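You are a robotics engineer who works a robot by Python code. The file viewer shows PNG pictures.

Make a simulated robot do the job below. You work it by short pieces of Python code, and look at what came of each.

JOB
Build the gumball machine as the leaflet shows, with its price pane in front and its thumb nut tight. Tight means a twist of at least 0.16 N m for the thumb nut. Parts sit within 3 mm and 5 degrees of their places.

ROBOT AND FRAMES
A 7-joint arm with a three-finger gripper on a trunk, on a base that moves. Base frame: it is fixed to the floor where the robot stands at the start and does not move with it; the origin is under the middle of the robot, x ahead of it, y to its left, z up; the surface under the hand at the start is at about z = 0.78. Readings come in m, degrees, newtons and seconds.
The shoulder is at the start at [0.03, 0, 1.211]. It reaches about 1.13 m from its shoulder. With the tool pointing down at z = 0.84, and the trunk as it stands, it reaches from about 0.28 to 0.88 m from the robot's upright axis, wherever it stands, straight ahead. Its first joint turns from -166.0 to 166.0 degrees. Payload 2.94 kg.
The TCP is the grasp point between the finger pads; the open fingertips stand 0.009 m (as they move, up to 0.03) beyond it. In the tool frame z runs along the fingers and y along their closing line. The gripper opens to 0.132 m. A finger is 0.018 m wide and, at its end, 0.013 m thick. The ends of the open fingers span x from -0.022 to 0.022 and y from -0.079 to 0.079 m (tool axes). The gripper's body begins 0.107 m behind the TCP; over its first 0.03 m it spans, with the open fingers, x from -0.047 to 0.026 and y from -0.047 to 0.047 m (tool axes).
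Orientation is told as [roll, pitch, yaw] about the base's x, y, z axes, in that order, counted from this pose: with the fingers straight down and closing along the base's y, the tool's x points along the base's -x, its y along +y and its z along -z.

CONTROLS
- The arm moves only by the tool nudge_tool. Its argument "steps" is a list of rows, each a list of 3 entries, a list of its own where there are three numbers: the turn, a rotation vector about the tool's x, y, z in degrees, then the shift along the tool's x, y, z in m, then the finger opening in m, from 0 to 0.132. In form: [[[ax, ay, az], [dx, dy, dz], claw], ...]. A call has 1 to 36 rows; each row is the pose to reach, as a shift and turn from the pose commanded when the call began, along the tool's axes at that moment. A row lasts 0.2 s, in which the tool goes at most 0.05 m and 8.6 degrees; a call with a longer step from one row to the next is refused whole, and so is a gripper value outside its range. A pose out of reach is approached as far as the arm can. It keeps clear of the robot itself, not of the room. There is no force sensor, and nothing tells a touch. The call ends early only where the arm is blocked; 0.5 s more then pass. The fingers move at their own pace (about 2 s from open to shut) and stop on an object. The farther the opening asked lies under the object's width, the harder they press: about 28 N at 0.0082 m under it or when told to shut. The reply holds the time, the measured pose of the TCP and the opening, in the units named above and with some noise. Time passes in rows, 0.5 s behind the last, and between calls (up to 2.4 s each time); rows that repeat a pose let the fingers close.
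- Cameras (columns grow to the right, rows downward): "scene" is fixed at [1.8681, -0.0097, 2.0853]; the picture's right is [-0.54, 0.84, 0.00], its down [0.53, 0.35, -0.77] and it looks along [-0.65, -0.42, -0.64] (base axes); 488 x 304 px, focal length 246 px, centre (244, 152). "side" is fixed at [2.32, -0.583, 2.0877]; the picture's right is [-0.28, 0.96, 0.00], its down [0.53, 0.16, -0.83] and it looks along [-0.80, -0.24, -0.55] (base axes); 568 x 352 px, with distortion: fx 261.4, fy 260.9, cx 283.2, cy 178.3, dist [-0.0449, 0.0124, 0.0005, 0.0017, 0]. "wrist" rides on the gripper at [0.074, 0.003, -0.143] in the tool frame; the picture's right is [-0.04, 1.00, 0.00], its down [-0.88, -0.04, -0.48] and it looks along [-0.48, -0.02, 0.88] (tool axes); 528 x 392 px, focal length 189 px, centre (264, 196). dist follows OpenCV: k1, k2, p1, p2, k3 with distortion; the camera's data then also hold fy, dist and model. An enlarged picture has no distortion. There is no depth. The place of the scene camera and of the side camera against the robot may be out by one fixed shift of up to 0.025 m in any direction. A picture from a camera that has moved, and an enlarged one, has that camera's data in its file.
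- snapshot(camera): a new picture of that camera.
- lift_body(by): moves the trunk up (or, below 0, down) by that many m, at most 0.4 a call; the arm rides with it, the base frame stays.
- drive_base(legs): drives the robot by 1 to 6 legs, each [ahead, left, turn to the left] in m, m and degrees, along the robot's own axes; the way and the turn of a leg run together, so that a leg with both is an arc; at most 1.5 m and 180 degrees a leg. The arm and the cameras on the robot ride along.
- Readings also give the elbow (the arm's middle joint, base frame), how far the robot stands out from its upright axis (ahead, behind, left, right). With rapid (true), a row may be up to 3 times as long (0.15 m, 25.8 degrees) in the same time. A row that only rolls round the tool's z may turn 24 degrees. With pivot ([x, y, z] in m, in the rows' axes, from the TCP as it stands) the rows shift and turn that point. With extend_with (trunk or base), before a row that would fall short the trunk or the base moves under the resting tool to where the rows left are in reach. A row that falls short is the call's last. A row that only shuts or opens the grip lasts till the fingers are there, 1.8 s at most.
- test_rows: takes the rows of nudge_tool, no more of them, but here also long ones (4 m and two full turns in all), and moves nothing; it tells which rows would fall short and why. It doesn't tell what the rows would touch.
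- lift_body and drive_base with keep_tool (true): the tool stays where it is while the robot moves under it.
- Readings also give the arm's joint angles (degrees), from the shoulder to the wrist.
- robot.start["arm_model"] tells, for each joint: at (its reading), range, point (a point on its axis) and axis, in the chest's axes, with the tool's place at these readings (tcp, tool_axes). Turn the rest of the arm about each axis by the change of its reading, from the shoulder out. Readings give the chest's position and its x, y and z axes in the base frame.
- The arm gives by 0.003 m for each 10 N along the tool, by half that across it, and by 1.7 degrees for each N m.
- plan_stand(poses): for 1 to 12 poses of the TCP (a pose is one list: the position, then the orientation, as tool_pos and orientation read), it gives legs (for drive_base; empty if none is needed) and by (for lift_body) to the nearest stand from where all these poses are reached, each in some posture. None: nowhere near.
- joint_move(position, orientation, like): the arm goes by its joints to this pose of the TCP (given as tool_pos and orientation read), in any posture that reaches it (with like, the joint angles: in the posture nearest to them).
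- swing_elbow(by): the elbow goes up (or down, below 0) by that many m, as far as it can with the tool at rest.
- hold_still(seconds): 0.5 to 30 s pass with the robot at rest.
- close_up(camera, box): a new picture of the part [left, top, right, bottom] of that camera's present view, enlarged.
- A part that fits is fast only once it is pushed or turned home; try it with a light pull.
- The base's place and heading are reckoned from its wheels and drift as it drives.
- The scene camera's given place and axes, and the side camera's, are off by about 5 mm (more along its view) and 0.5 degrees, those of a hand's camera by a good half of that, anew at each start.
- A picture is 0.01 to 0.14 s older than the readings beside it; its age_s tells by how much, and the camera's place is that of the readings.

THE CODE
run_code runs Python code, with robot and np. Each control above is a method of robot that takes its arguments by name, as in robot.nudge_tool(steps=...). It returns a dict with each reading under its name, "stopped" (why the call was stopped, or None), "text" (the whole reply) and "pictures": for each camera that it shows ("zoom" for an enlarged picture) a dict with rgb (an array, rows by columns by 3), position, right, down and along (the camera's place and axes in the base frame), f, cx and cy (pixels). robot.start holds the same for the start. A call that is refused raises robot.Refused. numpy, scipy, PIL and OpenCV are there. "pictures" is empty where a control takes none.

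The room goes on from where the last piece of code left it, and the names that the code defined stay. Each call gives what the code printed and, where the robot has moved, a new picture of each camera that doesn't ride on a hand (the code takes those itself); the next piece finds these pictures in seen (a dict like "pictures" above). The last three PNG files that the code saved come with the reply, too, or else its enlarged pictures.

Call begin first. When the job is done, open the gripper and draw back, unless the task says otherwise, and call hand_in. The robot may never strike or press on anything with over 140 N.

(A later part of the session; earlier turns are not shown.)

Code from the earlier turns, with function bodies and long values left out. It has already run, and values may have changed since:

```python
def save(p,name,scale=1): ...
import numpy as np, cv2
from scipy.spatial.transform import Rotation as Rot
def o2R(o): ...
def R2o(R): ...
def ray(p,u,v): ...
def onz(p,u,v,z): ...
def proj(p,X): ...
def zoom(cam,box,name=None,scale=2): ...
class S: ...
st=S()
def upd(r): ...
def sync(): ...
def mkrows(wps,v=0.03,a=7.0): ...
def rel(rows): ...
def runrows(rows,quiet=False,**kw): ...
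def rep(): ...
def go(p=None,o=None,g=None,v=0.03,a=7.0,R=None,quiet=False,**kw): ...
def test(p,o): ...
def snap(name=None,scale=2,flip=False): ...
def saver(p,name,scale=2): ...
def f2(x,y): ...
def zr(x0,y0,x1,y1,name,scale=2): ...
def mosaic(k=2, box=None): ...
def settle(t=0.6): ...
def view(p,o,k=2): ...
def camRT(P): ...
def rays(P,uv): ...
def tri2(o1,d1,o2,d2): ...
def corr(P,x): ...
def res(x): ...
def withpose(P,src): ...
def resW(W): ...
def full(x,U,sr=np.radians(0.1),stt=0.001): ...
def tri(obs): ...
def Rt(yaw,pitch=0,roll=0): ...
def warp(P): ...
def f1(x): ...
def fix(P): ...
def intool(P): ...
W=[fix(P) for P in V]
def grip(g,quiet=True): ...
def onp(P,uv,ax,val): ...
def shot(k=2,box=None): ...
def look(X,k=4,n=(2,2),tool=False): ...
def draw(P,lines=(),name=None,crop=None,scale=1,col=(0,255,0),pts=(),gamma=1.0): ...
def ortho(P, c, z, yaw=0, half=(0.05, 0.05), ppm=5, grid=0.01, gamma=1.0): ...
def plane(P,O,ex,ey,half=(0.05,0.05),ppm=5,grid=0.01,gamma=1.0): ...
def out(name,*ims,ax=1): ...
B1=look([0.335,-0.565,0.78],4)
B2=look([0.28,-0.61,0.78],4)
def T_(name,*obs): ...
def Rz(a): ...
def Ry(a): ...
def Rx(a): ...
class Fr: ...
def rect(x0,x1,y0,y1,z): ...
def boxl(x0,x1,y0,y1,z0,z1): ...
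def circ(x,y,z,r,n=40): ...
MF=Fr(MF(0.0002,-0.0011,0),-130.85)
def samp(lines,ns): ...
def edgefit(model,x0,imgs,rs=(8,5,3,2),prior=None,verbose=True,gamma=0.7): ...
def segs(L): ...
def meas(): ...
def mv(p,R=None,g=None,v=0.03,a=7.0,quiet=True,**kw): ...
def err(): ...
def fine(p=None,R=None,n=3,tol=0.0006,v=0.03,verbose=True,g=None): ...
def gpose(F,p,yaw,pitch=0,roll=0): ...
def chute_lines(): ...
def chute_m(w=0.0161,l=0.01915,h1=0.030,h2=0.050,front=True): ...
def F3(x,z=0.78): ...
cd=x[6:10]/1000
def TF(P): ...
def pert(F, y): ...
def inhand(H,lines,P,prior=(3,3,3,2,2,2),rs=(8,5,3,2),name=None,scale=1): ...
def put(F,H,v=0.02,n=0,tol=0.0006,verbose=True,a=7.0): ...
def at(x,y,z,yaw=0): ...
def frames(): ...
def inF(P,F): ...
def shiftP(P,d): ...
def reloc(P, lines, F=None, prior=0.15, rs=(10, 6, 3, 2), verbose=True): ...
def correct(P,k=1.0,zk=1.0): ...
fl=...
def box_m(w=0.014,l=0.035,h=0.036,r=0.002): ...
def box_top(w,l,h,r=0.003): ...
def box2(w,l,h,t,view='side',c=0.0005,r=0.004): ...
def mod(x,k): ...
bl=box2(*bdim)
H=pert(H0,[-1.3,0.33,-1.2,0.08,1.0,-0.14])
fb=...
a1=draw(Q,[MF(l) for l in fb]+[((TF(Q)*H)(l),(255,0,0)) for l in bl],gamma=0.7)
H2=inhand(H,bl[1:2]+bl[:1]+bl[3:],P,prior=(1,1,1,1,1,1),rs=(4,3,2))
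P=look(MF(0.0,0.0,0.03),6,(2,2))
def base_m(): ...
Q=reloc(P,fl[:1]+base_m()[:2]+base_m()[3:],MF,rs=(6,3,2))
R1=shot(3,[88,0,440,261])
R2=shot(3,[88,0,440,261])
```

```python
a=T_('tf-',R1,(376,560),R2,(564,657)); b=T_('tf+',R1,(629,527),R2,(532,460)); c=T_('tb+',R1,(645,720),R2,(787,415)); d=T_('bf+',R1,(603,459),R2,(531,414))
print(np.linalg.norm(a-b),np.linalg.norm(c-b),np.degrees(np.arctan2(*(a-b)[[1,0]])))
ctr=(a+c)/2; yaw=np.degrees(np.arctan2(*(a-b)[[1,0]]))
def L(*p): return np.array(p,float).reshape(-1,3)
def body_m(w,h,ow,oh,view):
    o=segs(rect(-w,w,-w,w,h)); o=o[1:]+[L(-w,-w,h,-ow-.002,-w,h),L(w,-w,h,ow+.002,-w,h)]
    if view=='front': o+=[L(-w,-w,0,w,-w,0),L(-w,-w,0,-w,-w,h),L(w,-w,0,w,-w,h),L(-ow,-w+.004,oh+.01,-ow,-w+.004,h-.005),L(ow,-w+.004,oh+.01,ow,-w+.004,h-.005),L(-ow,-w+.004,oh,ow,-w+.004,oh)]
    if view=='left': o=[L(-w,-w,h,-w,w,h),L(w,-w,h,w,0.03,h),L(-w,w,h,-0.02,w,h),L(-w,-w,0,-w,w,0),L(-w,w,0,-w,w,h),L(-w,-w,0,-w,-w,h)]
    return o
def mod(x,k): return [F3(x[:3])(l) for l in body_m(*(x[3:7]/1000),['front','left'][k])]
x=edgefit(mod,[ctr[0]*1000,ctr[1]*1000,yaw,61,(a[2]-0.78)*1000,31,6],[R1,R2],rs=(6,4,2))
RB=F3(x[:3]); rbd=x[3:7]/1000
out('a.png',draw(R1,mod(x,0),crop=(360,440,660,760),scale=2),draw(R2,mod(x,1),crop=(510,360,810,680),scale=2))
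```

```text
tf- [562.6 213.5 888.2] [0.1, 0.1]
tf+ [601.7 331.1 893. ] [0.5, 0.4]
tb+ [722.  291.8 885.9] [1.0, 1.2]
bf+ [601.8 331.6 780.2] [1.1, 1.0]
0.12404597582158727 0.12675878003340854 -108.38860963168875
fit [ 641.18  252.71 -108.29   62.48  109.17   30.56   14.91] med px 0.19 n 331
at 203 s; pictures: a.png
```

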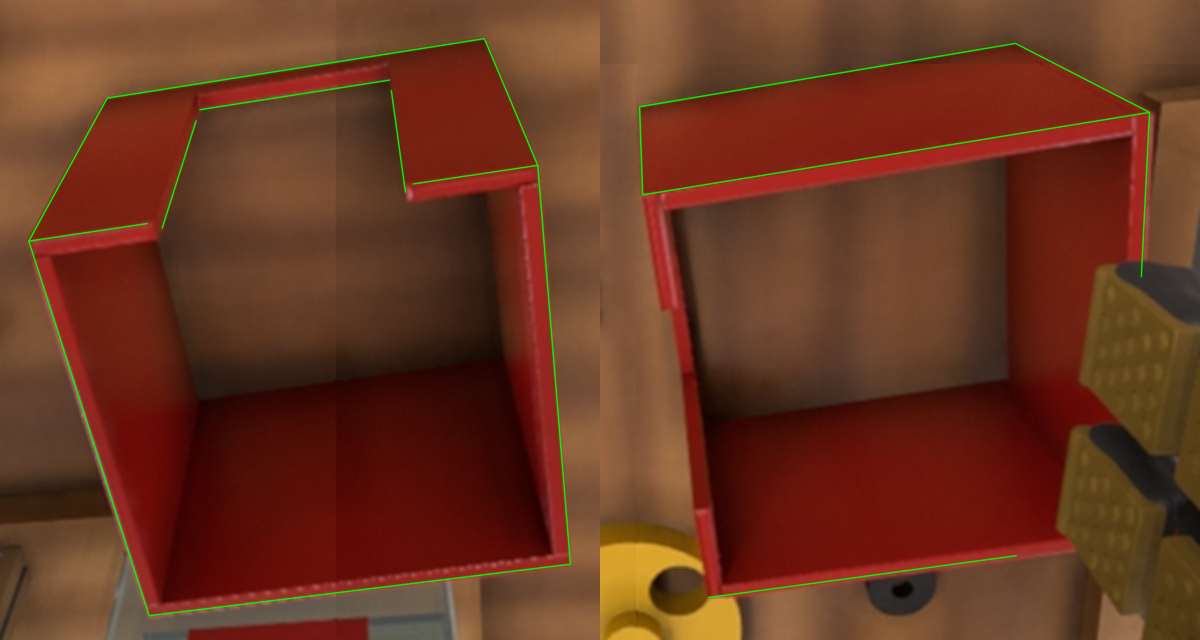

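```python
gp,gR=gpose(RB,[0,-0.02,0.080],90,-30); print(R2o(gR),test(gp,R2o(gR)))
mv([0.58,0.30,1.02],[0,0,-18],v=0.02,g=0.132)
fine(gp+[0,0,0.065],gR,v=0.015,n=2); rep()
P=look(RB(0,-0.04,0.07),3,(2,2)); Q=reloc(P,body_m(*rbd,'front'),RB,rs=(5,3,2)); correct(Q)
draw(Q,[RB(l) for l in body_m(*rbd,'front')],'a.png',crop=(150,50,900,700))
print(TF(Q).I()*RB)
```

```text
[ -0.     -30.     -18.2939] every row is in reach
  e [1.4 1.5 1.9] [-0.06 -0.15  0.2 ]
  e [ 0.3  0.1 -1. ] [-0.09 -0.07 -0.28]
  e [ 0.3  0.  -1. ] [-0.09 -0.06 -0.28]
t 210 pos [0.6222 0.2596 0.9242] ori [ -0.  -30.1 -18.6] w 0.1318 err mm [1.6 2.2 0.5] deg [-0.1 -0.3 -0.3] J [-33.0, 23.9, 39.9, 86.9, -69.4, 24.8, 115.0]
fit [ 0.21 -0.24 -0.14] med px 0.30 n 369
  vis err (M) [-0.17  0.5  -1.16]
Fr([ 55.3   0.3 134.2] mm, rpy [149.91  -0.19 -90.21])
at 210 s; pictures: scene, side, a.png
```

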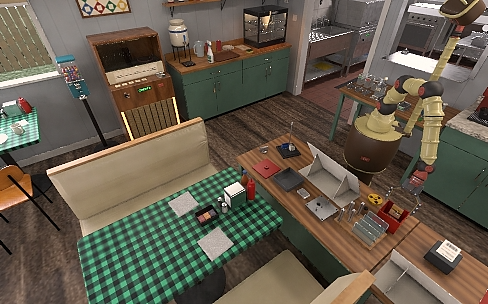

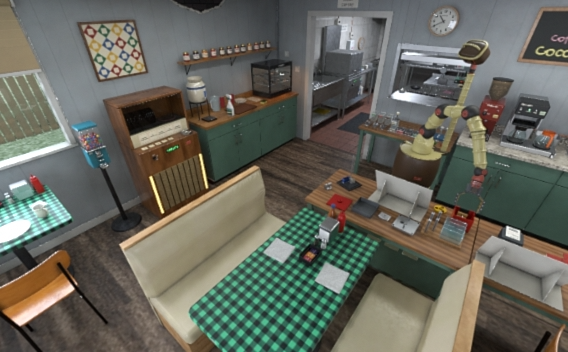

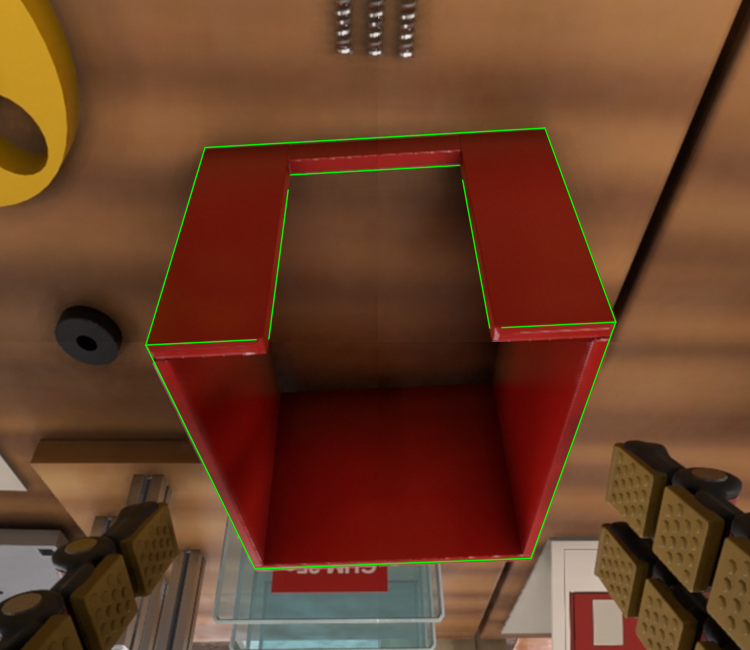

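```python
mv(gp+[0,0,0.025],v=0.006)
P=look(RB(0,-0.04,0.08),3,(2,1)); Q=reloc(P,body_m(*rbd,'front')[3:],RB,rs=(5,3,2)); correct(Q); print(TF(Q).I()*RB)
a1=draw(Q,[RB(l) for l in body_m(*rbd,'front')])
if abs((TF(Q).I()*RB).p[1])<0.002:
    mv(gp,v=0.006); grip(0.112,False)
    P=shot(3,[88,30,440,290]); H=TF(P).I()*RB; H=inhand(H,body_m(*rbd,'front')[3:],P,rs=(5,3,2)); print(H)
    out('a.png',a1,draw(intool(P),[H(l) for l in body_m(*rbd,'front')],crop=(0,80,1056,650)),ax=0)
```

```text
fit [ 1.75 -1.54 -2.76] med px 0.13 n 283
  vis err (M) [ 1.11 -0.35 -0.55]
Fr([ 34.3   1.2 100.8] mm, rpy [149.99  -0.2  -90.14])
t 215 pos [0.6225 0.2587 0.8624] ori [ -0.1 -30.  -18.3] w 0.1256 err mm [1.4 0.5 1.9] deg [-0.2 -0.2 -0. ] J [-32.9, 27.6, 47.0, 79.5, -76.8, 23.7, 122.8]
fit [0.17 0.74 1.33 0.44 0.16 0.13] med px 0.26 n 330
Fr([23.2  0.3 80.2] mm, rpy [150.47  -0.34 -90.  ])
at 215 s; pictures: scene, side, a.png
```

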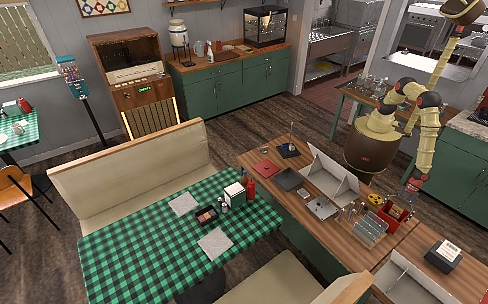

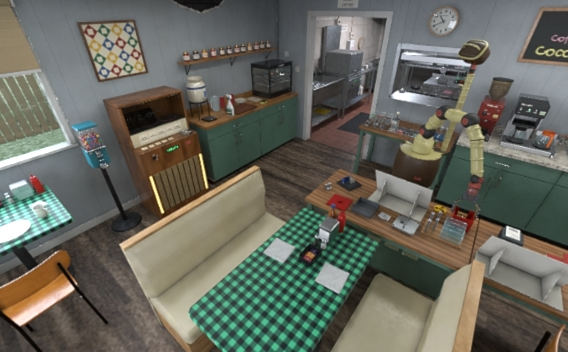

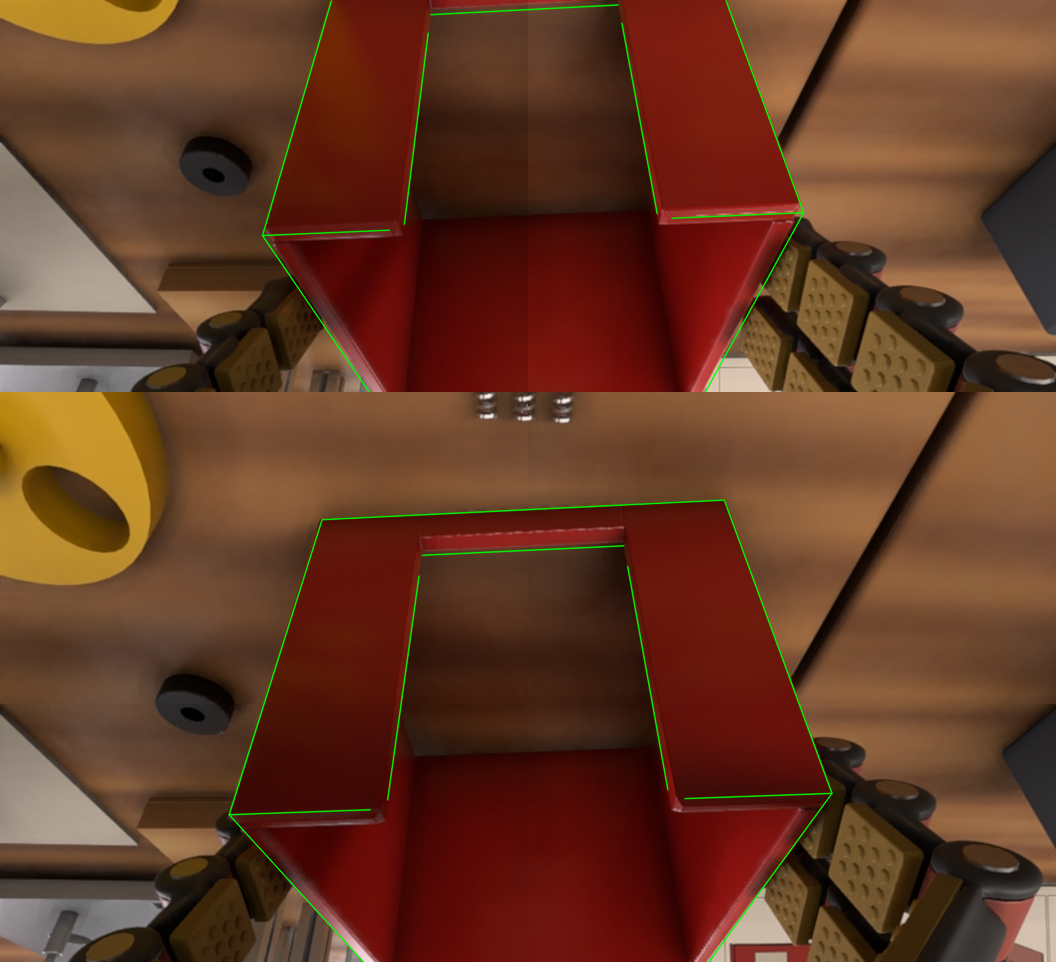

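```python
rbd[0]=0.0627
bl=body_m(*rbd,'front'); bl=bl[:1]+bl[2:]
def hcheck(H,lines,k=3,box=(88,30,440,290),**kw):
    P=shot(k,list(box)); H2=inhand(H,lines,P,**kw); return H2,P
mv(st.tp+[0,0,0.02],v=0.005)
H,P=hcheck(H,bl); print(H)
mv(st.tp+[-0.01,0,0.12],v=0.012); rep()
H,P=hcheck(H,bl); print(H)
draw(intool(P),[H(l) for l in bl],'a.png',crop=(128,80,928,784))
```

```text
fit [ 0.34  0.27 -0.42 -0.18 -0.22 -0.2 ] med px 0.34 n 405
Fr([23.1 -0.  80.7] mm, rpy [150.29  -0.05 -89.93])
t 219 pos [0.6116 0.2604 1.0018] ori [ -0.2 -29.8 -18.3] w 0.1256 err mm [0.5 2.2 1.3] deg [-0.2  0.1 -0.1] J [-33.6, 17.2, 35.0, 92.7, -58.0, 27.6, 102.7]
fit [-0.12  0.05  0.18  0.09  0.07  0.08] med px 0.42 n 404
Fr([23.   0.1 80.6] mm, rpy [150.38  -0.15 -89.97])
at 219 s; pictures: scene, side, a.png
```

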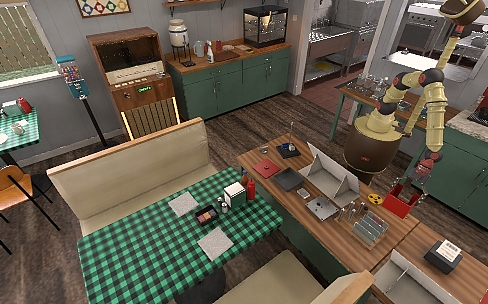

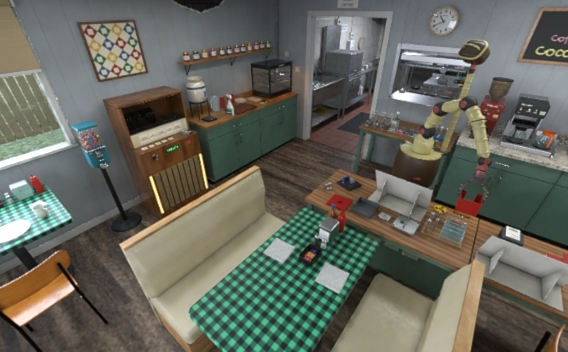

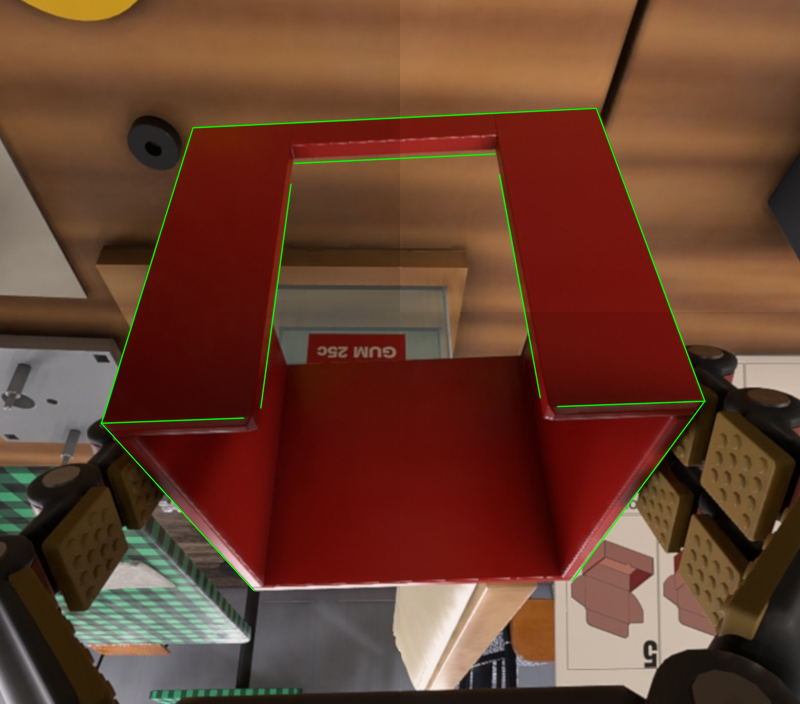

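```python
put(Fr([0.62,0.26,1.12],-108.3),H,v=0.03)
put(Fr([0.58,-0.10,1.13],-105),H,v=0.035); rep()
put(Fr([0.45,-0.40,1.13],-122),H,v=0.03); rep()
r=robot.lift_body(by=-0.17,keep_tool=True); upd(r); print(r['text']); 
settle(); rep()
```

```text
t 224 pos [ 0.5602 -0.0964  1.2147] ori [  0.  -29.7 -15.3] w 0.1256 err mm [ 0.4 -0.9  2.8] deg [ 0.  -0.3 -0.2] J [8.7, -8.4, 19.0, 117.0, -8.4, 23.0, 13.5]
t 227 pos [ 0.4318 -0.3908  1.213 ] ori [ -0.1 -29.8 -32.1] w 0.1256 err mm [-0.4 -0.7  1.1] deg [-0.2 -0.4 -0.1] J [48.1, -6.3, 20.9, 112.2, 18.7, 25.3, -30.9]
time: 232.7
tool_pos: [0.4313, -0.3897, 1.2147]
orientation: [0.0, -29.5, -32.1]
width: 0.1256
joint angles: [48.1, -9.8, 13.6, 100.4, 10.6, 47.6, -21.2]
elbow: [0.0399, -0.0146, 1.5108]
trunk travel left (down, up): [-0.128, 0.412]
robot x, y, heading: [-0.0026, 0.0026, 0.2]
stands out: [0.493, 0.27, 0.27, 0.462]
chest position: [0.003, -0.0014, 1.0682]
chest axes: [[1.0, 0.0, -0.0025], [0.0, 1.0, 0.0012], [0.0025, -0.0012, 1.0]]
t 233 pos [ 0.4314 -0.3897  1.2142] ori [  0.  -29.5 -32.1] w 0.1256 err mm [-0.8  0.4  2.3] deg [ 0.1 -0.2 -0. ] J [48.1, -9.8, 13.6, 100.5, 10.6, 47.5, -21.2]
at 233 s; pictures: scene, side
```

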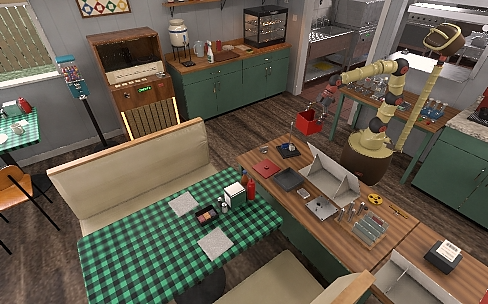

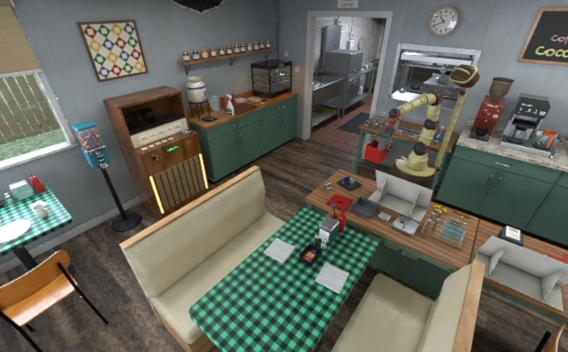

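```python
put(at(0,0,0.34),H,v=0.02,n=1)
put(at(0,0,0.22),H,v=0.015); 
z1=zoom('scene',[255,85,335,165]); 
put(at(0,0,0.085),H,v=0.015,n=1); rep()
H,P=hcheck(H,bl); print(H)
rim=[L(-.0677,-.0677,.0205,.0677,-.0677,.0205),L(-.0677,-.0677,.0205,-.0677,0,.0205),L(.0677,-.0677,.0205,.0677,0,.0205)]
Q=reloc(P,rim,MF); print(MF.I()*TF(Q)*H)
out('a.png',draw(Q,[MF(l) for l in rim]+[((TF(Q)*H)(l),(255,255,0)) for l in bl],crop=(178,0,878,560),gamma=0.7),z1['rgb'])
```

```text
e [-2.  -1.8  1.9] [-0.07  0.05 -0.13]
  e [0.5 0.7 0.5] [-0.07 -0.03 -0.1 ]
  e [-1.   1.  -0.5] [-0.09  0.03 -0.12]
  e [ 0.5 -0.1  0.3] [0.12 0.24 0.37]
t 244 pos [ 0.3241 -0.5504  0.947 ] ori [ -0.2 -29.4 -40.4] w 0.1256 err mm [-1.2 -0.5  1.5] deg [-0.2  0.1  0.2] J [67.4, 3.5, 32.9, 99.1, 36.8, 21.6, -58.6]
fit [ 0.2  -0.16 -0.08 -0.08 -0.13 -0.09] med px 0.35 n 404
Fr([23.2 -0.1 80.6] mm, rpy [150.3    0.01 -89.96])
fit [-0.59  0.55  3.62] med px 0.01 n 120
Fr([-0.1 -0.8 88.7] mm, rpy [-0.34 -0.2   0.28])
at 244 s; pictures: scene, side, a.png
```

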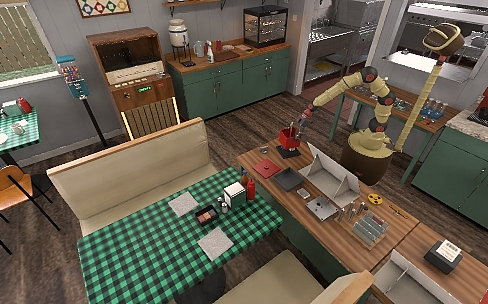

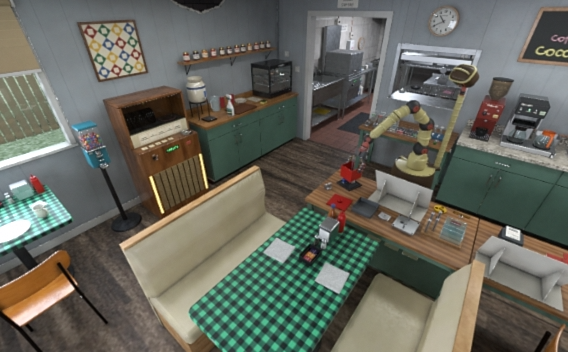

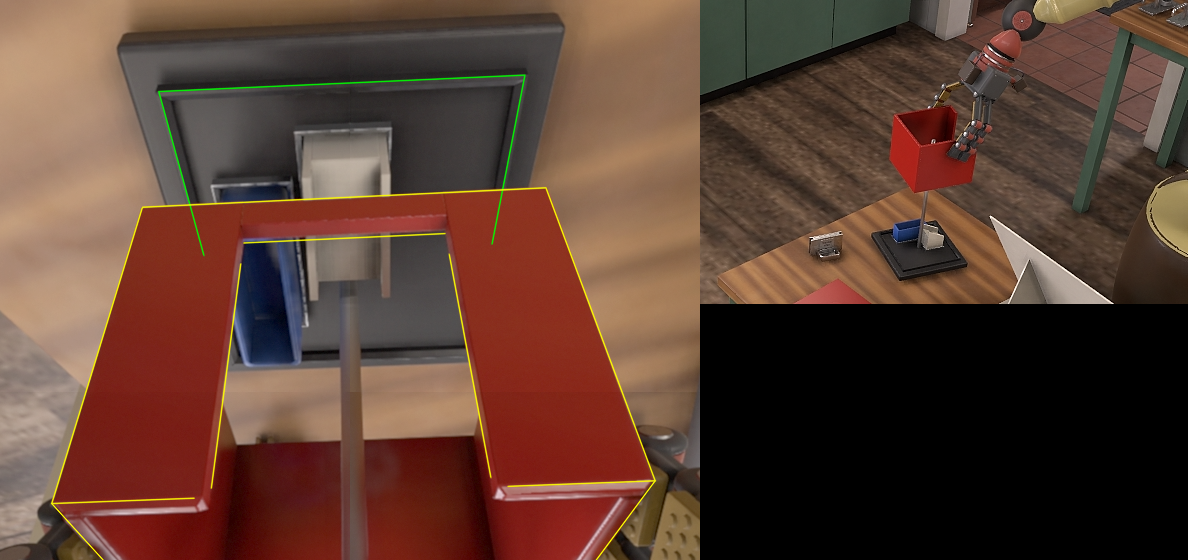

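```python
def plate_m(W_,h,yaw=0,ymax=0.06,c=0.0004):
    o=[L(-W_+.004,-W_+c,c,W_-.004,-W_+c,c),L(-W_+c,-W_+.004,h-c,-W_+c,ymax,h-c),L(W_-c,-W_+.004,h-c,W_-c,ymax,h-c)]
    return [l@Rz(yaw).T for l in o]
def mod(x,k):
    F=MF*Fr([x[0]/1000,x[1]/1000,0],x[2]); W_=x[3]/1000; h=x[4]/1000
    o=plate_m(W_,h,[0,90][k])+[L(-W_+.004,W_-.0004,h-.0004,-0.01,W_-.0004,h-.0004)@Rz([0,90][k]).T,L(W_-.004,W_-.0004,h-.0004,0.01,W_-.0004,h-.0004)@Rz([0,90][k]).T]
    return [F(l) for l in o]
x=edgefit(mod,[0,0,0,76,16],[B1,B2],rs=(6,3,2)); PW,Ph=x[3]/1000,x[4]/1000
Q=reloc(P,plate_m(PW,Ph,ymax=-0.03),MF); print(MF.I()*TF(Q)*H)
out('a.png',draw(Q,[MF(l) for l in rim+plate_m(PW,Ph)+frames()],crop=(278,0,778,260),gamma=0.7,scale=1.5),draw(B1,mod(x,0),crop=(320,220,740,560),gamma=0.7))
```

```text
fit [ 0.17 -0.21 -0.08 78.02 16.81] med px 0.40 n 330
fit [-0.64  0.63 -3.44] med px 0.02 n 111
Fr([-0.1 -0.9 81.7] mm, rpy [-0.34 -0.2   0.28])
at 244 s; pictures: a.png
```

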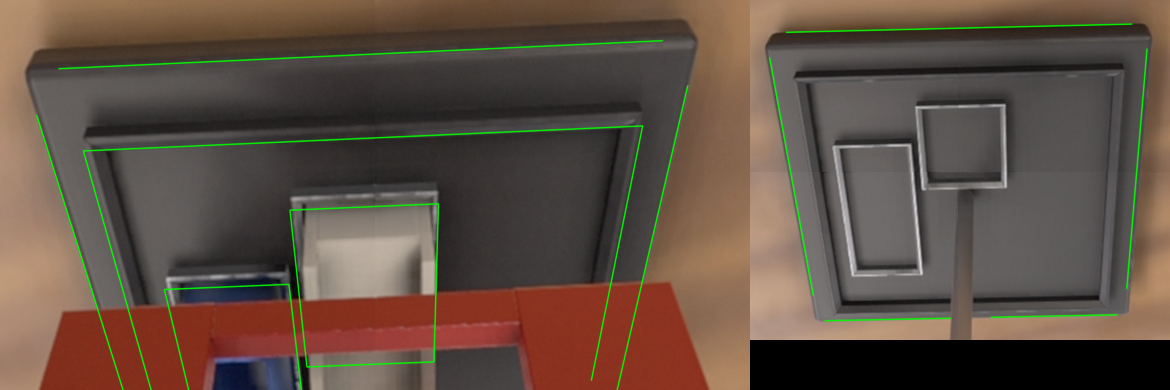

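```python
def moveP(P,D):   # apply world transform D to the camera
    Q=dict(P); Q['position']=D(P['position']); Q['Tp']=D(P['Tp']); Q['TR']=D.R@P['TR']
    for k in ('right','down','along'): Q[k]=D.R@np.array(P[k])
    return Q
def reloc6(P,lines,F,y0=None,tp=1.5,rp=0.15,rs=(14,8,4,2),verbose=True):
    y0=np.zeros(6) if y0 is None else y0
    y=edgefit(lambda y,k:[pert(F,y)(l) for l in lines],y0,[P],rs=rs,prior=[tp]*3+[rp]*3,verbose=verbose); return moveP(P,F*pert(F,y).I())
PW,Ph=0.0782,0.016
bm=plate_m(PW,Ph,ymax=-0.03)+[rim[0],L(-.0677,-.0677,.0205,-.0677,-0.03,.0205),L(.0677,-.0677,.0205,.0677,-0.03,.0205)]+fl[:1]
Q=reloc6(P,bm,MF,y0=np.array([0,0.8,-3,0,0,0])); print(MF.I()*TF(Q)*H)
out('a.png',draw(Q,[MF(l) for l in bm+frames()],crop=(278,0,778,260),gamma=0.7,scale=1.5))
```

```text
fit [ 0.67 -2.4   4.31 -0.02  3.59 -0.02] med px 0.22 n 225
Fr([-5.8  2.4 80.6] mm, rpy [-0.35 -3.79  0.29])
at 244 s; pictures: a.png
```

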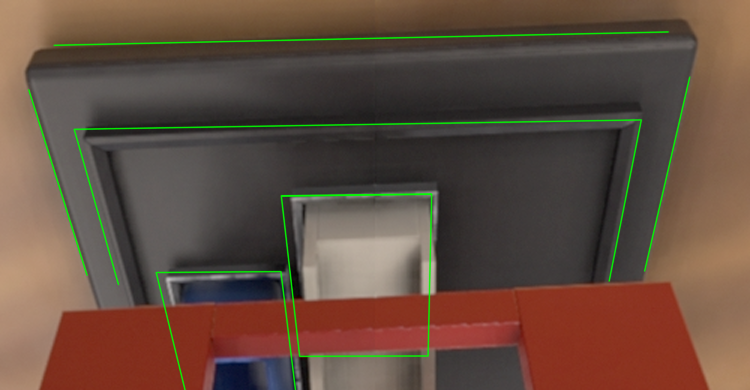

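```python
def edgefit(model,x0,imgs,rs=(8,5,3,2),prior=None,verbose=True,gamma=0.7,xp=None,thr=0.012):
    x=np.array(x0,float); x0=x.copy() if xp is None else np.array(xp,float)
    GI=[cv2.GaussianBlur(((np.asarray(P['rgb'])/255.)**gamma).astype(np.float32),(0,0),0.8) for P in imgs]
    NS=[[int(np.clip(np.linalg.norm(np.diff(proj(P,np.array(L)),axis=0))/6,3,40)) for L in model(x,k)] for k,P in enumerate(imgs)]
    for r in rs:
        D=[]
        for k,P in enumerate(imgs):
            A,B=samp(model(x,k),NS[k]); a=proj(P,A); t=proj(P,B)-a; t/=np.linalg.norm(t,axis=1)[:,None]+1e-12; n=np.c_[-t[:,1],t[:,0]]
            s=np.arange(-r-1,r+1.01,0.25); pr=0
            for dt in (-2,-1,0,1,2):
                q=(a[:,None]+n[:,None]*s[None,:,None]+t[:,None]*dt-0.5).astype(np.float32); pr=pr+cv2.remap(GI[k],q[...,0],q[...,1],cv2.INTER_LINEAR,borderMode=cv2.BORDER_REPLICATE)/5
            g=np.linalg.norm(pr[:,4:]-pr[:,:-4],axis=2); s2=s[2:-2]
            pk=np.zeros_like(g); pk[:,1:-1]=g[:,1:-1]*((g[:,1:-1]>=g[:,2:])&(g[:,1:-1]>=g[:,:-2]))
            j=np.argmax(pk*np.exp(-0.5*(s2/r)**2),1); gm=pk[np.arange(len(j)),j]
            q=a+n*s2[j][:,None]; seam=(abs((q[:,0]+264)%528-264)<2.5)&(abs(n[:,0])>0.9)|(abs((q[:,1]+196)%392-196)<2.5)&(abs(n[:,1])>0.9)
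            D.append((q,n,np.clip(gm/thr,0,1)*(gm>0.004)*~seam))
        wt=np.concatenate([d[2] for d in D])
        def e(x): return np.concatenate([((proj(P,samp(model(x,k),NS[k])[0])-D[k][0])*D[k][1]).sum(1) for k,P in enumerate(imgs)])
        w=wt.copy()
        for it in range(4):
            e0=e(x); J=np.stack([(e(x+1e-3*np.eye(len(x))[i])-e0)/1e-3 for i in range(len(x))],1)
            if it: w=wt/np.sqrt(1+(e0/max(0.6,r/4))**2)
            sg=max(1.0,r/2)*2
            A=J*w[:,None]/sg; b=-e0*w/sg
            pp=np.array(prior,float) if prior is not None else np.full(len(x),100.)
            x=x+np.linalg.lstsq(np.vstack([A,np.diag(1/pp)]),np.r_[b,(x0-x)/pp],rcond=None)[0]
    e0=e(x); st.q=(np.mean((abs(e0)<1)&(wt>0.3)))
    if verbose: print('fit',x.round(2),'med px %.2f'%np.median(abs(e0[wt>0.3])),'inl %.2f'%st.q,'n',len(e0))
    return x
def reloc(P,lines,F=None,prior=1.5,rs=(10,6,3,2),verbose=True,y0=(0,0,0)):
    if F is not None: lines=[F(l) for l in lines]
    y=edgefit(lambda y,k:[l-y/1000 for l in lines],y0,[P],rs=rs,prior=[prior]*3,verbose=verbose,xp=np.zeros(3)); return shiftP(P,y/1000)
def reloc6(P,lines,F,y0=None,tp=1.5,rp=0.15,rs=(14,8,4,2),verbose=True):
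    y0=np.zeros(6) if y0 is None else y0
    y=edgefit(lambda y,k:[pert(F,y)(l) for l in lines],y0,[P],rs=rs,prior=[tp]*3+[rp]*3,verbose=verbose,xp=np.zeros(6)); return moveP(P,F*pert(F,y).I())
Q=reloc6(P,bm,MF,y0=np.array([0,0.8,-3,0,0,0]),rs=(5,3,2)); print(MF.I()*TF(Q)*H)
out('a.png',draw(P,[MF(l) for l in bm+frames()],crop=(278,0,778,220),gamma=0.7,scale=1.5),draw(Q,[MF(l) for l in bm+frames()],crop=(278,0,778,220),gamma=0.7,scale=1.5),ax=0)
```

```text
fit [-0.47 -1.05  1.02 -0.02  0.   -0.01] med px 0.69 inl 0.75 n 172
Fr([ 0.4  1.  84.1] mm, rpy [-0.32 -0.2   0.28])
at 244 s; pictures: a.png
```

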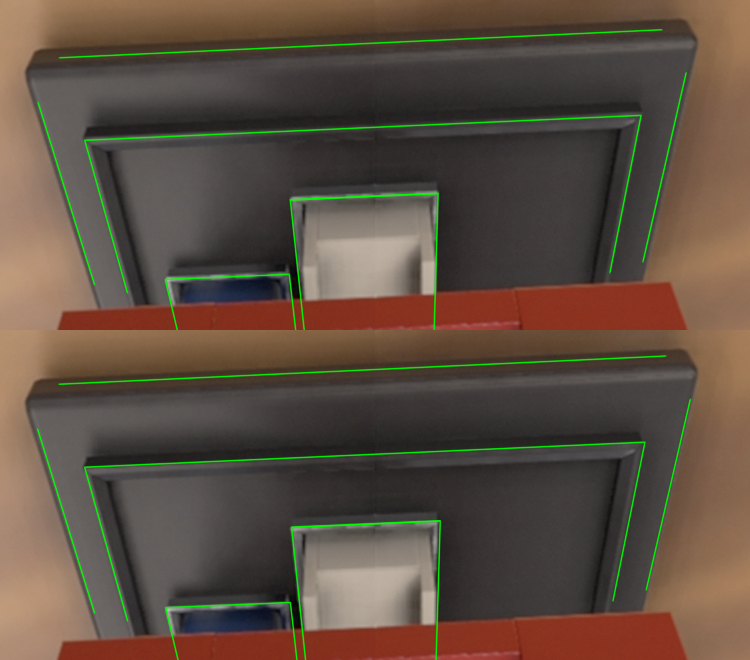

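```python
x=edgefit(mod,[0,0,0,80,16],[B1,B2],rs=(3,2),prior=[1,1,1,2,2]); PW,Ph=x[3]/1000,x[4]/1000
bm=plate_m(PW,Ph,ymax=-0.03)+[rim[0],L(-.0677,-.0677,.0205,-.0677,-0.055,.0205),L(.0677,-.0677,.0205,.0677,-0.055,.0205)]
Q=reloc(P,bm+fl[:1],MF,rs=(4,3,2)); print(MF.I()*TF(Q)*H); correct(Q)
put(at(0,0,0.027),H,v=0.008,n=0); 
P=shot(5,[158,20,370,98]); bm=plate_m(PW,Ph,ymax=-0.05)+bm[3:]; Q=reloc(P,bm,MF,rs=(8,4,2)); print(MF.I()*TF(Q)*H)
draw(Q,[MF(l) for l in bm]+[((TF(Q)*H)(l),(255,255,0)) for l in bl],'a.png',gamma=0.7,crop=(200,0,1400,392))
```

```text
fit [ 0.11 -0.35  0.09 80.23 14.83] med px 0.28 inl 0.84 n 312
fit [-0.02  0.16  1.49] med px 0.41 inl 0.66 n 152
Fr([-0.2 -0.1 86.6] mm, rpy [-0.34 -0.2   0.28])
  vis err (M) [-0.36  0.38  1.77]
fit [-0.97  0.6   1.05] med px 0.39 inl 0.52 n 151
Fr([-0.8  0.7 26.8] mm, rpy [0.09 0.15 0.26])
at 246 s; pictures: scene, side, a.png
```

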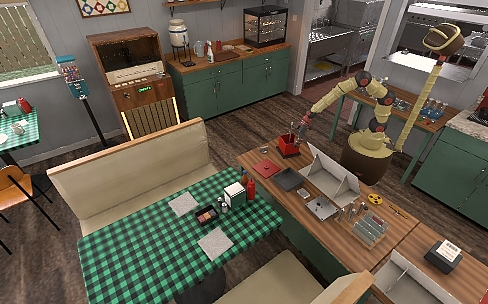

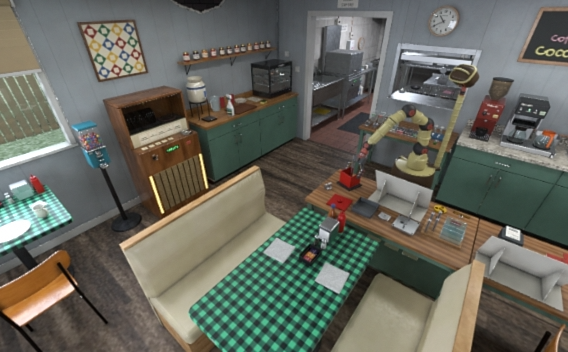

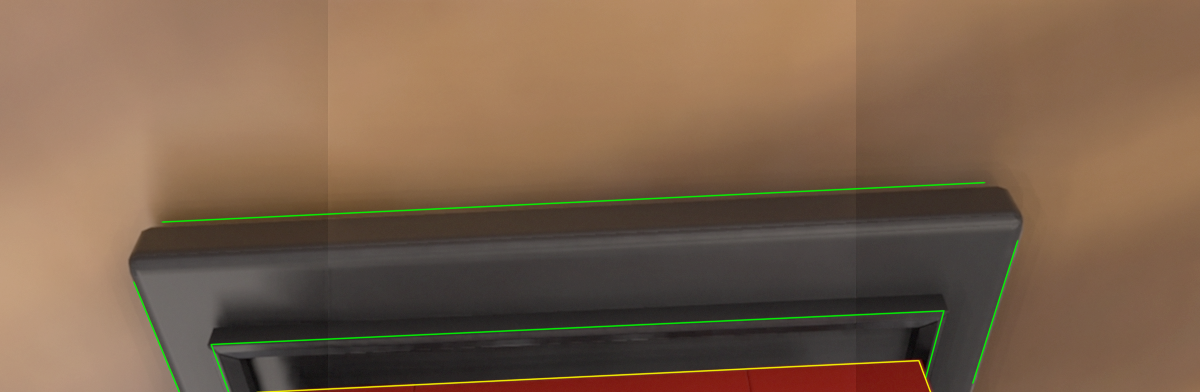

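```python
bm=plate_m(PW,0.016,ymax=-0.05,c=0.0009)+bm[3:]
correct(Q,0.8); st.roff=st.roff-Rot.from_matrix(Q['TR']@st.tR.T).as_rotvec()*0.8
put(at(0,0,0.0225),H,v=0.003)
P=shot(5,[158,45,370,123]); Q=reloc(P,bm,MF,rs=(8,4,2)); print(MF.I()*TF(Q)*H); correct(Q,0.5)
put(at(0,0,0.0145),H,v=0.002); rep()
H2,P=hcheck(H,bl[:1]+bl[1:4]+bl[5:],rs=(4,3,2)); Q=reloc(P,bm,MF,rs=(6,4,2)); print(MF.I()*TF(Q)*H2)
draw(Q,[MF(l) for l in bm]+[((TF(Q)*H2)(l),(255,255,0)) for l in bl],'a.png',gamma=0.7,crop=(200,100,860,560),scale=1.4)
```

```text
vis err (M) [-0.48  0.58 -0.24]
fit [-0.26  0.49 -0.06] med px 0.26 inl 0.84 n 151
Fr([-0.5 -0.1 21.9] mm, rpy [-0.1   0.07  0.07])
  vis err (M) [-0.37  0.02 -0.56]
t 248 pos [ 0.3224 -0.5498  0.8775] ori [  0.  -30.  -40.7] w 0.1256 err mm [-1.7  0.3  3.7] deg [-0.4 -0.5  0.1] J [67.6, 3.8, 44.7, 93.3, 50.8, 17.0, -73.3]
fit [ 0.11  0.09  0.13  0.08 -0.06 -0.05] med px 0.45 inl 0.82 n 308
fit [-0.6   1.02  0.87] med px 0.23 inl 0.89 n 122
Fr([ 0.  -0.9 17.1] mm, rpy [ 0.38 -0.11  0.03])
at 248 s; pictures: scene, side, a.png
```

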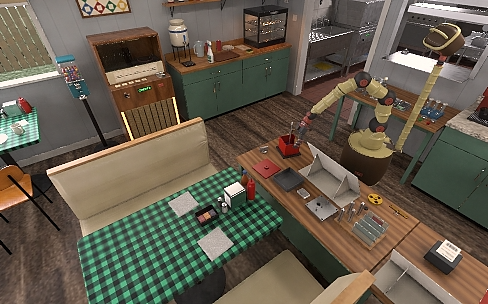

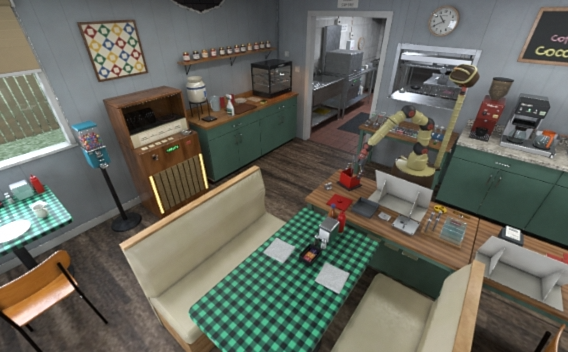

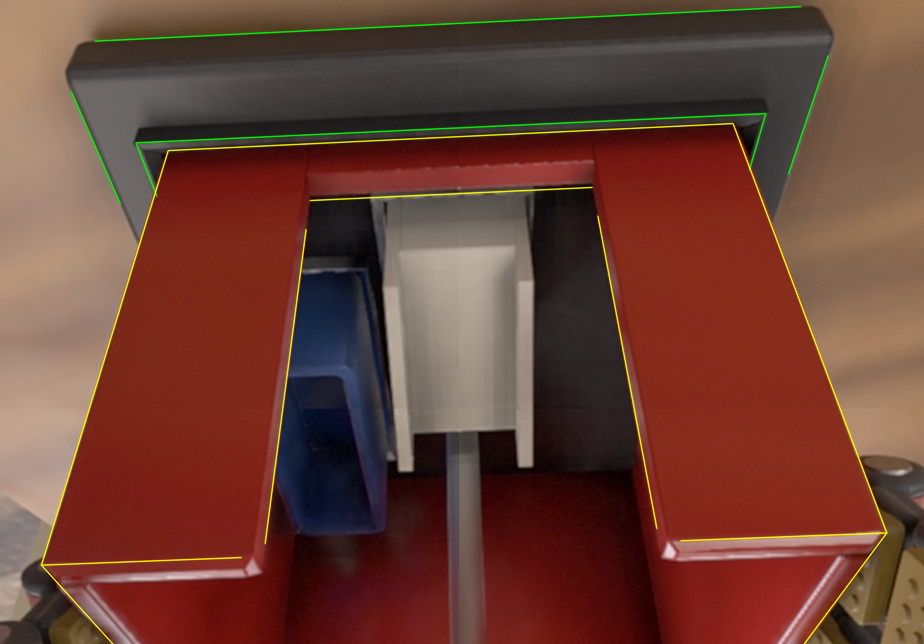

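```python
mv(st.tp+[0,0,0.001]); grip(0.132); mv(st.tp-st.tR[:,2]*0.07,v=0.01)
P=look(MF(0,-0.05,0.06),4,(2,2)); bm2=plate_m(PW,0.016,ymax=-0.03,c=0.0009)+bm[3:]; Q=reloc(P,bm2,MF,rs=(6,4,2))
bl2=[L(-.0627,-.0627,.02,-.0627,-.0627,.1),L(.0627,-.0627,.02,.0627,-.0627,.1)]+segs(rect(-.0627,.0627,-.0627,.0627,rbd[1]))[1:]
F0=at(0,0,0.016); y=edgefit(lambda y,k:[pert(F0,y)(l) for l in bl2],np.zeros(6),[Q],rs=(6,4,2),prior=[2,2,2,1,1,1]); BD=pert(F0,y)
z=zoom('scene',[270,132,310,162])
out('a.png',draw(Q,[MF(l) for l in bm2]+[(BD(l),(255,255,0)) for l in bl2],crop=(230,100,830,700),gamma=0.7),draw(z,scale=1.3,gamma=0.7))
```

```text
fit [-0.53  0.19 -0.25] med px 0.23 inl 0.93 n 138
fit [ 0.08 -1.91 -0.27 -0.46  0.38  0.18] med px 0.15 inl 0.86 n 185
at 252 s; pictures: scene, side, a.png
```

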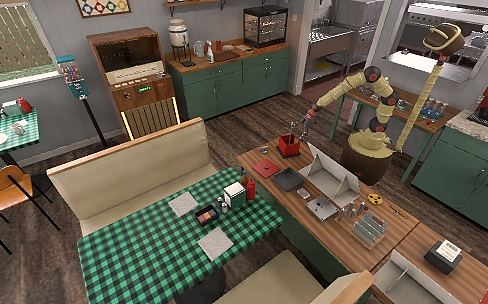

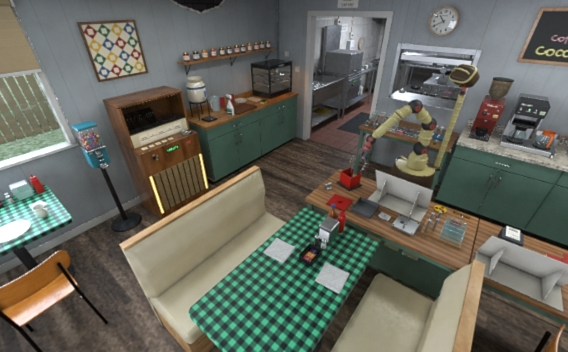

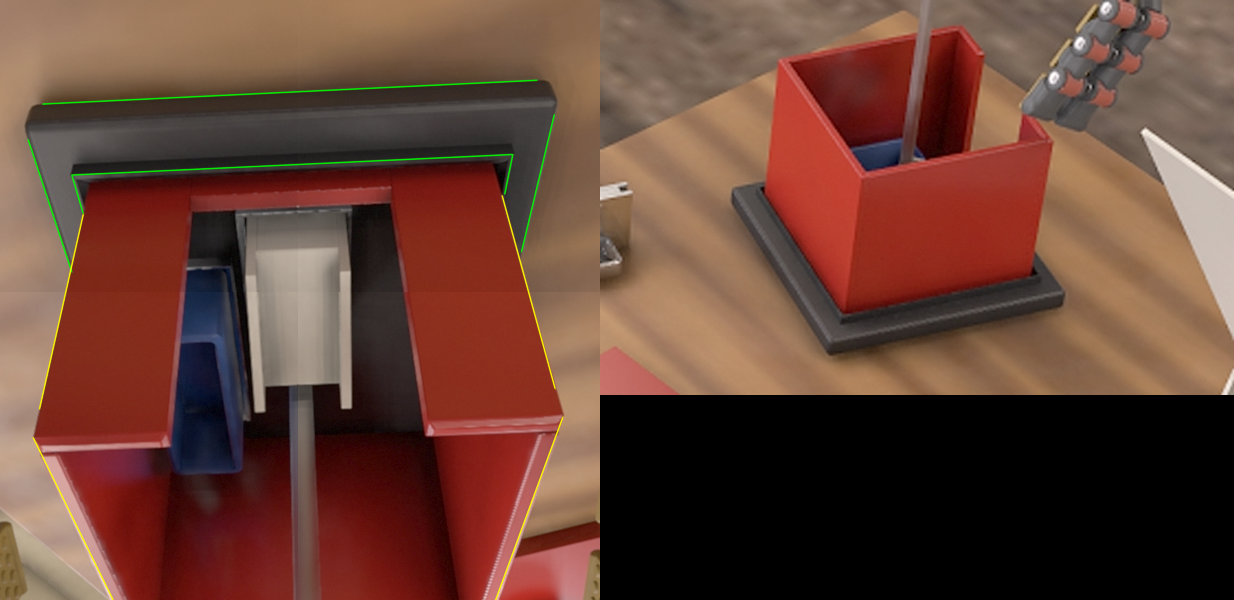

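```python
AM=robot.start['arm_model']
def armpts(r=None):
    r=r or st.r; J=r['joint angles']; pts=[np.array(p) for p in AM['point']]+[np.array(AM['tcp'])]; ax=[np.array(a) for a in AM['axis']]
    for i in range(7):
        R=Rot.from_rotvec(ax[i]/np.linalg.norm(ax[i])*np.radians(J[i]-AM['at'][i])).as_matrix()
        for j in range(i+1,8): pts[j]=pts[i]+R@(pts[j]-pts[i])
        for j in range(i+1,7): ax[j]=R@ax[j]
    return np.array(r['chest position'])+np.array(pts)@np.array(r['chest axes'])
LT=[np.array([0.478,-0.384,1.047]),np.array([0.650,-0.007,1.052])]
def clear():
    p=armpts(); t=np.linspace(0,1,15)[:,None]; A=np.vstack([p[i]+(p[i+1]-p[i])*t for i in range(1,6)])
    rod=MF(0,0,0.295)+np.linspace(0,1,20)[:,None]*[0,0,-0.28]; lf=LT[0]+np.linspace(0,1,40)[:,None]*(LT[1]-LT[0])
    d=lambda B:np.linalg.norm(A[:,None]-B[None],axis=2).min()
    print('arm axis clearance: rod %.3f leaflet %.3f'%(d(rod),d(lf)),'elbow',p[3].round(3),'wrist',p[5].round(3),'chest z',st.r['chest position'][2])
BF1=P
mv(MF(0.03,-0.16,0.22),MF.R@o2R([0,0,100]),v=0.02,a=5)
mv(MF(0.16,-0.07,0.24),MF.R@o2R([0,0,175]),v=0.02,a=6); settle(); clear()
BF2=look(MF(0,-0.03,0.08),4,(2,2))
mv(MF(0.17,-0.06,0.36),MF.R@o2R([0,0,130]),v=0.03)
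r=robot.lift_body(by=0.15,keep_tool=True); upd(r); rep()
dp=onz(W[10],433,446,0.825); print(dp,MF.inv(dp))
draw(BF2,[BD(l) for l in boxl(-.0627,.0627,-.0627,.0627,0,rbd[1])],'a.png',crop=(200,50,900,750),gamma=0.7)
print(test(dp+[0,0,0.14],[0,0,-25]),test(dp+[0,0,0.01],[0,0,-25]),test(dp+[0,0,0.01],[0,-20,-25]))
```

```text
arm axis clearance: rod 0.227 leaflet 0.428 elbow [ 0.089 -0.255  1.424] wrist [ 0.179 -0.637  1.289] chest z 1.0698
t 262 pos [ 0.1818 -0.6525  1.1382] ori [ 0.2  0.3 -0.6] w 0.1321 err mm [-0.6 -0.1  0.4] deg [-0.   0.1  0.2] J [76.9, 27.1, 13.5, 76.7, -0.2, 62.7, -76.2]
[ 0.4449 -0.7371  0.825 ] [0.062  0.1946 0.045 ]
every row is in reach every row is in reach every row is in reach
at 262 s; pictures: scene, side, a.png
```

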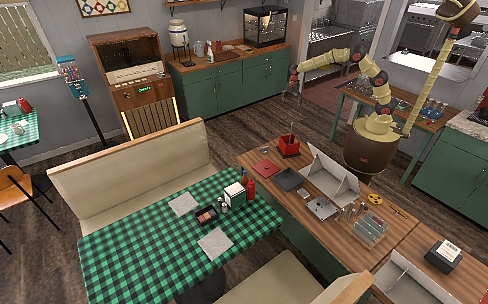

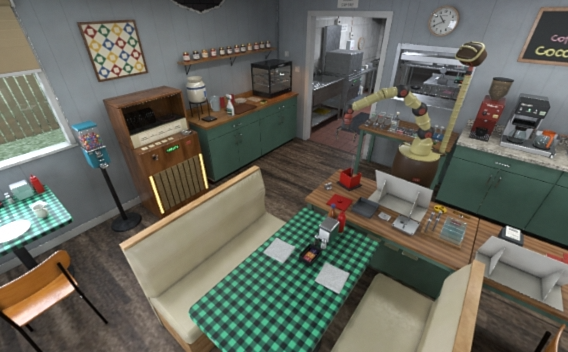

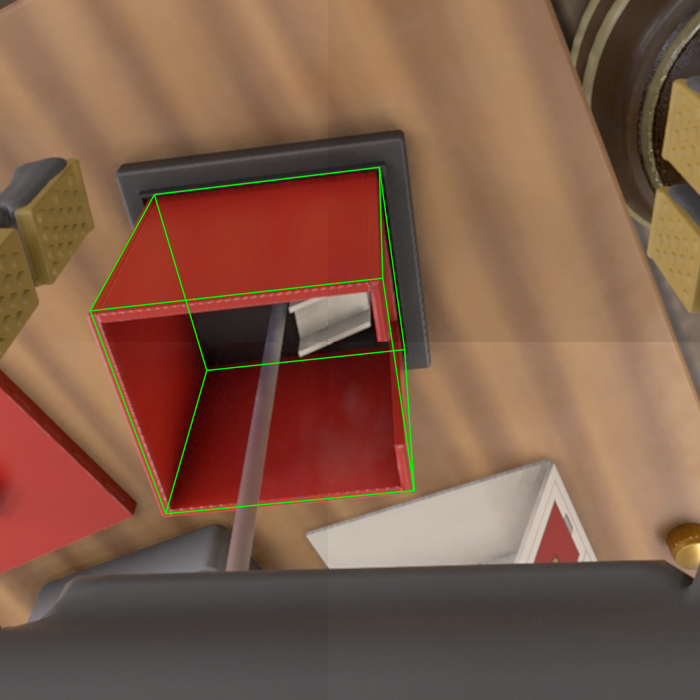

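```python
st.off[:]=0; st.roff[:]=0
mv([0.33,-0.73,1.15],[0,0,-25],v=0.03); mv([0.44,-0.745,1.10],v=0.03); clear()
mv([0.445,-0.745,0.98],v=0.02); clear()
mv([0.445,-0.745,0.90],v=0.02); clear(); settle(); rep()
D1=look(dp-[0,0,0.02],6,(1,1))
mv([0.46,-0.72,0.93],[0,0,-100],v=0.02); clear(); settle(); rep()
D2=look(dp-[0,0,0.02],6,(1,1))
draw(D1,name='a.png',scale=2);draw(D2,name='b.png',scale=2)
```

```text
arm axis clearance: rod 0.305 leaflet 0.397 elbow [ 0.237 -0.375  1.367] wrist [ 0.437 -0.739  1.373] chest z 1.2194
arm axis clearance: rod 0.227 leaflet 0.345 elbow [ 0.244 -0.383  1.327] wrist [ 0.442 -0.74   1.252] chest z 1.2194
arm axis clearance: rod 0.165 leaflet 0.301 elbow [ 0.249 -0.39   1.28 ] wrist [ 0.444 -0.74   1.173] chest z 1.2194
t 271 pos [ 0.4454 -0.7447  0.901 ] ori [ -0.1  -0.3 -24.8] w 0.1321 err mm [0.4 0.3 1. ] deg [-0.2 -0.2  0.2] J [60.9, 74.7, 4.3, 31.3, 0.1, 69.0, -36.3]
arm axis clearance: rod 0.195 leaflet 0.314 elbow [ 0.254 -0.375  1.326] wrist [ 0.456 -0.717  1.204] chest z 1.2194
t 275 pos [ 0.4591 -0.7203  0.9321] ori [   0.3    0.1 -100.1] w 0.1321 err mm [-0.9 -0.3  2.1] deg [ 0.  -0.3 -0.1] J [59.4, 67.1, 7.4, 38.1, 0.4, 66.9, 40.6]
at 275 s; pictures: scene, side, a.png, b.png
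```

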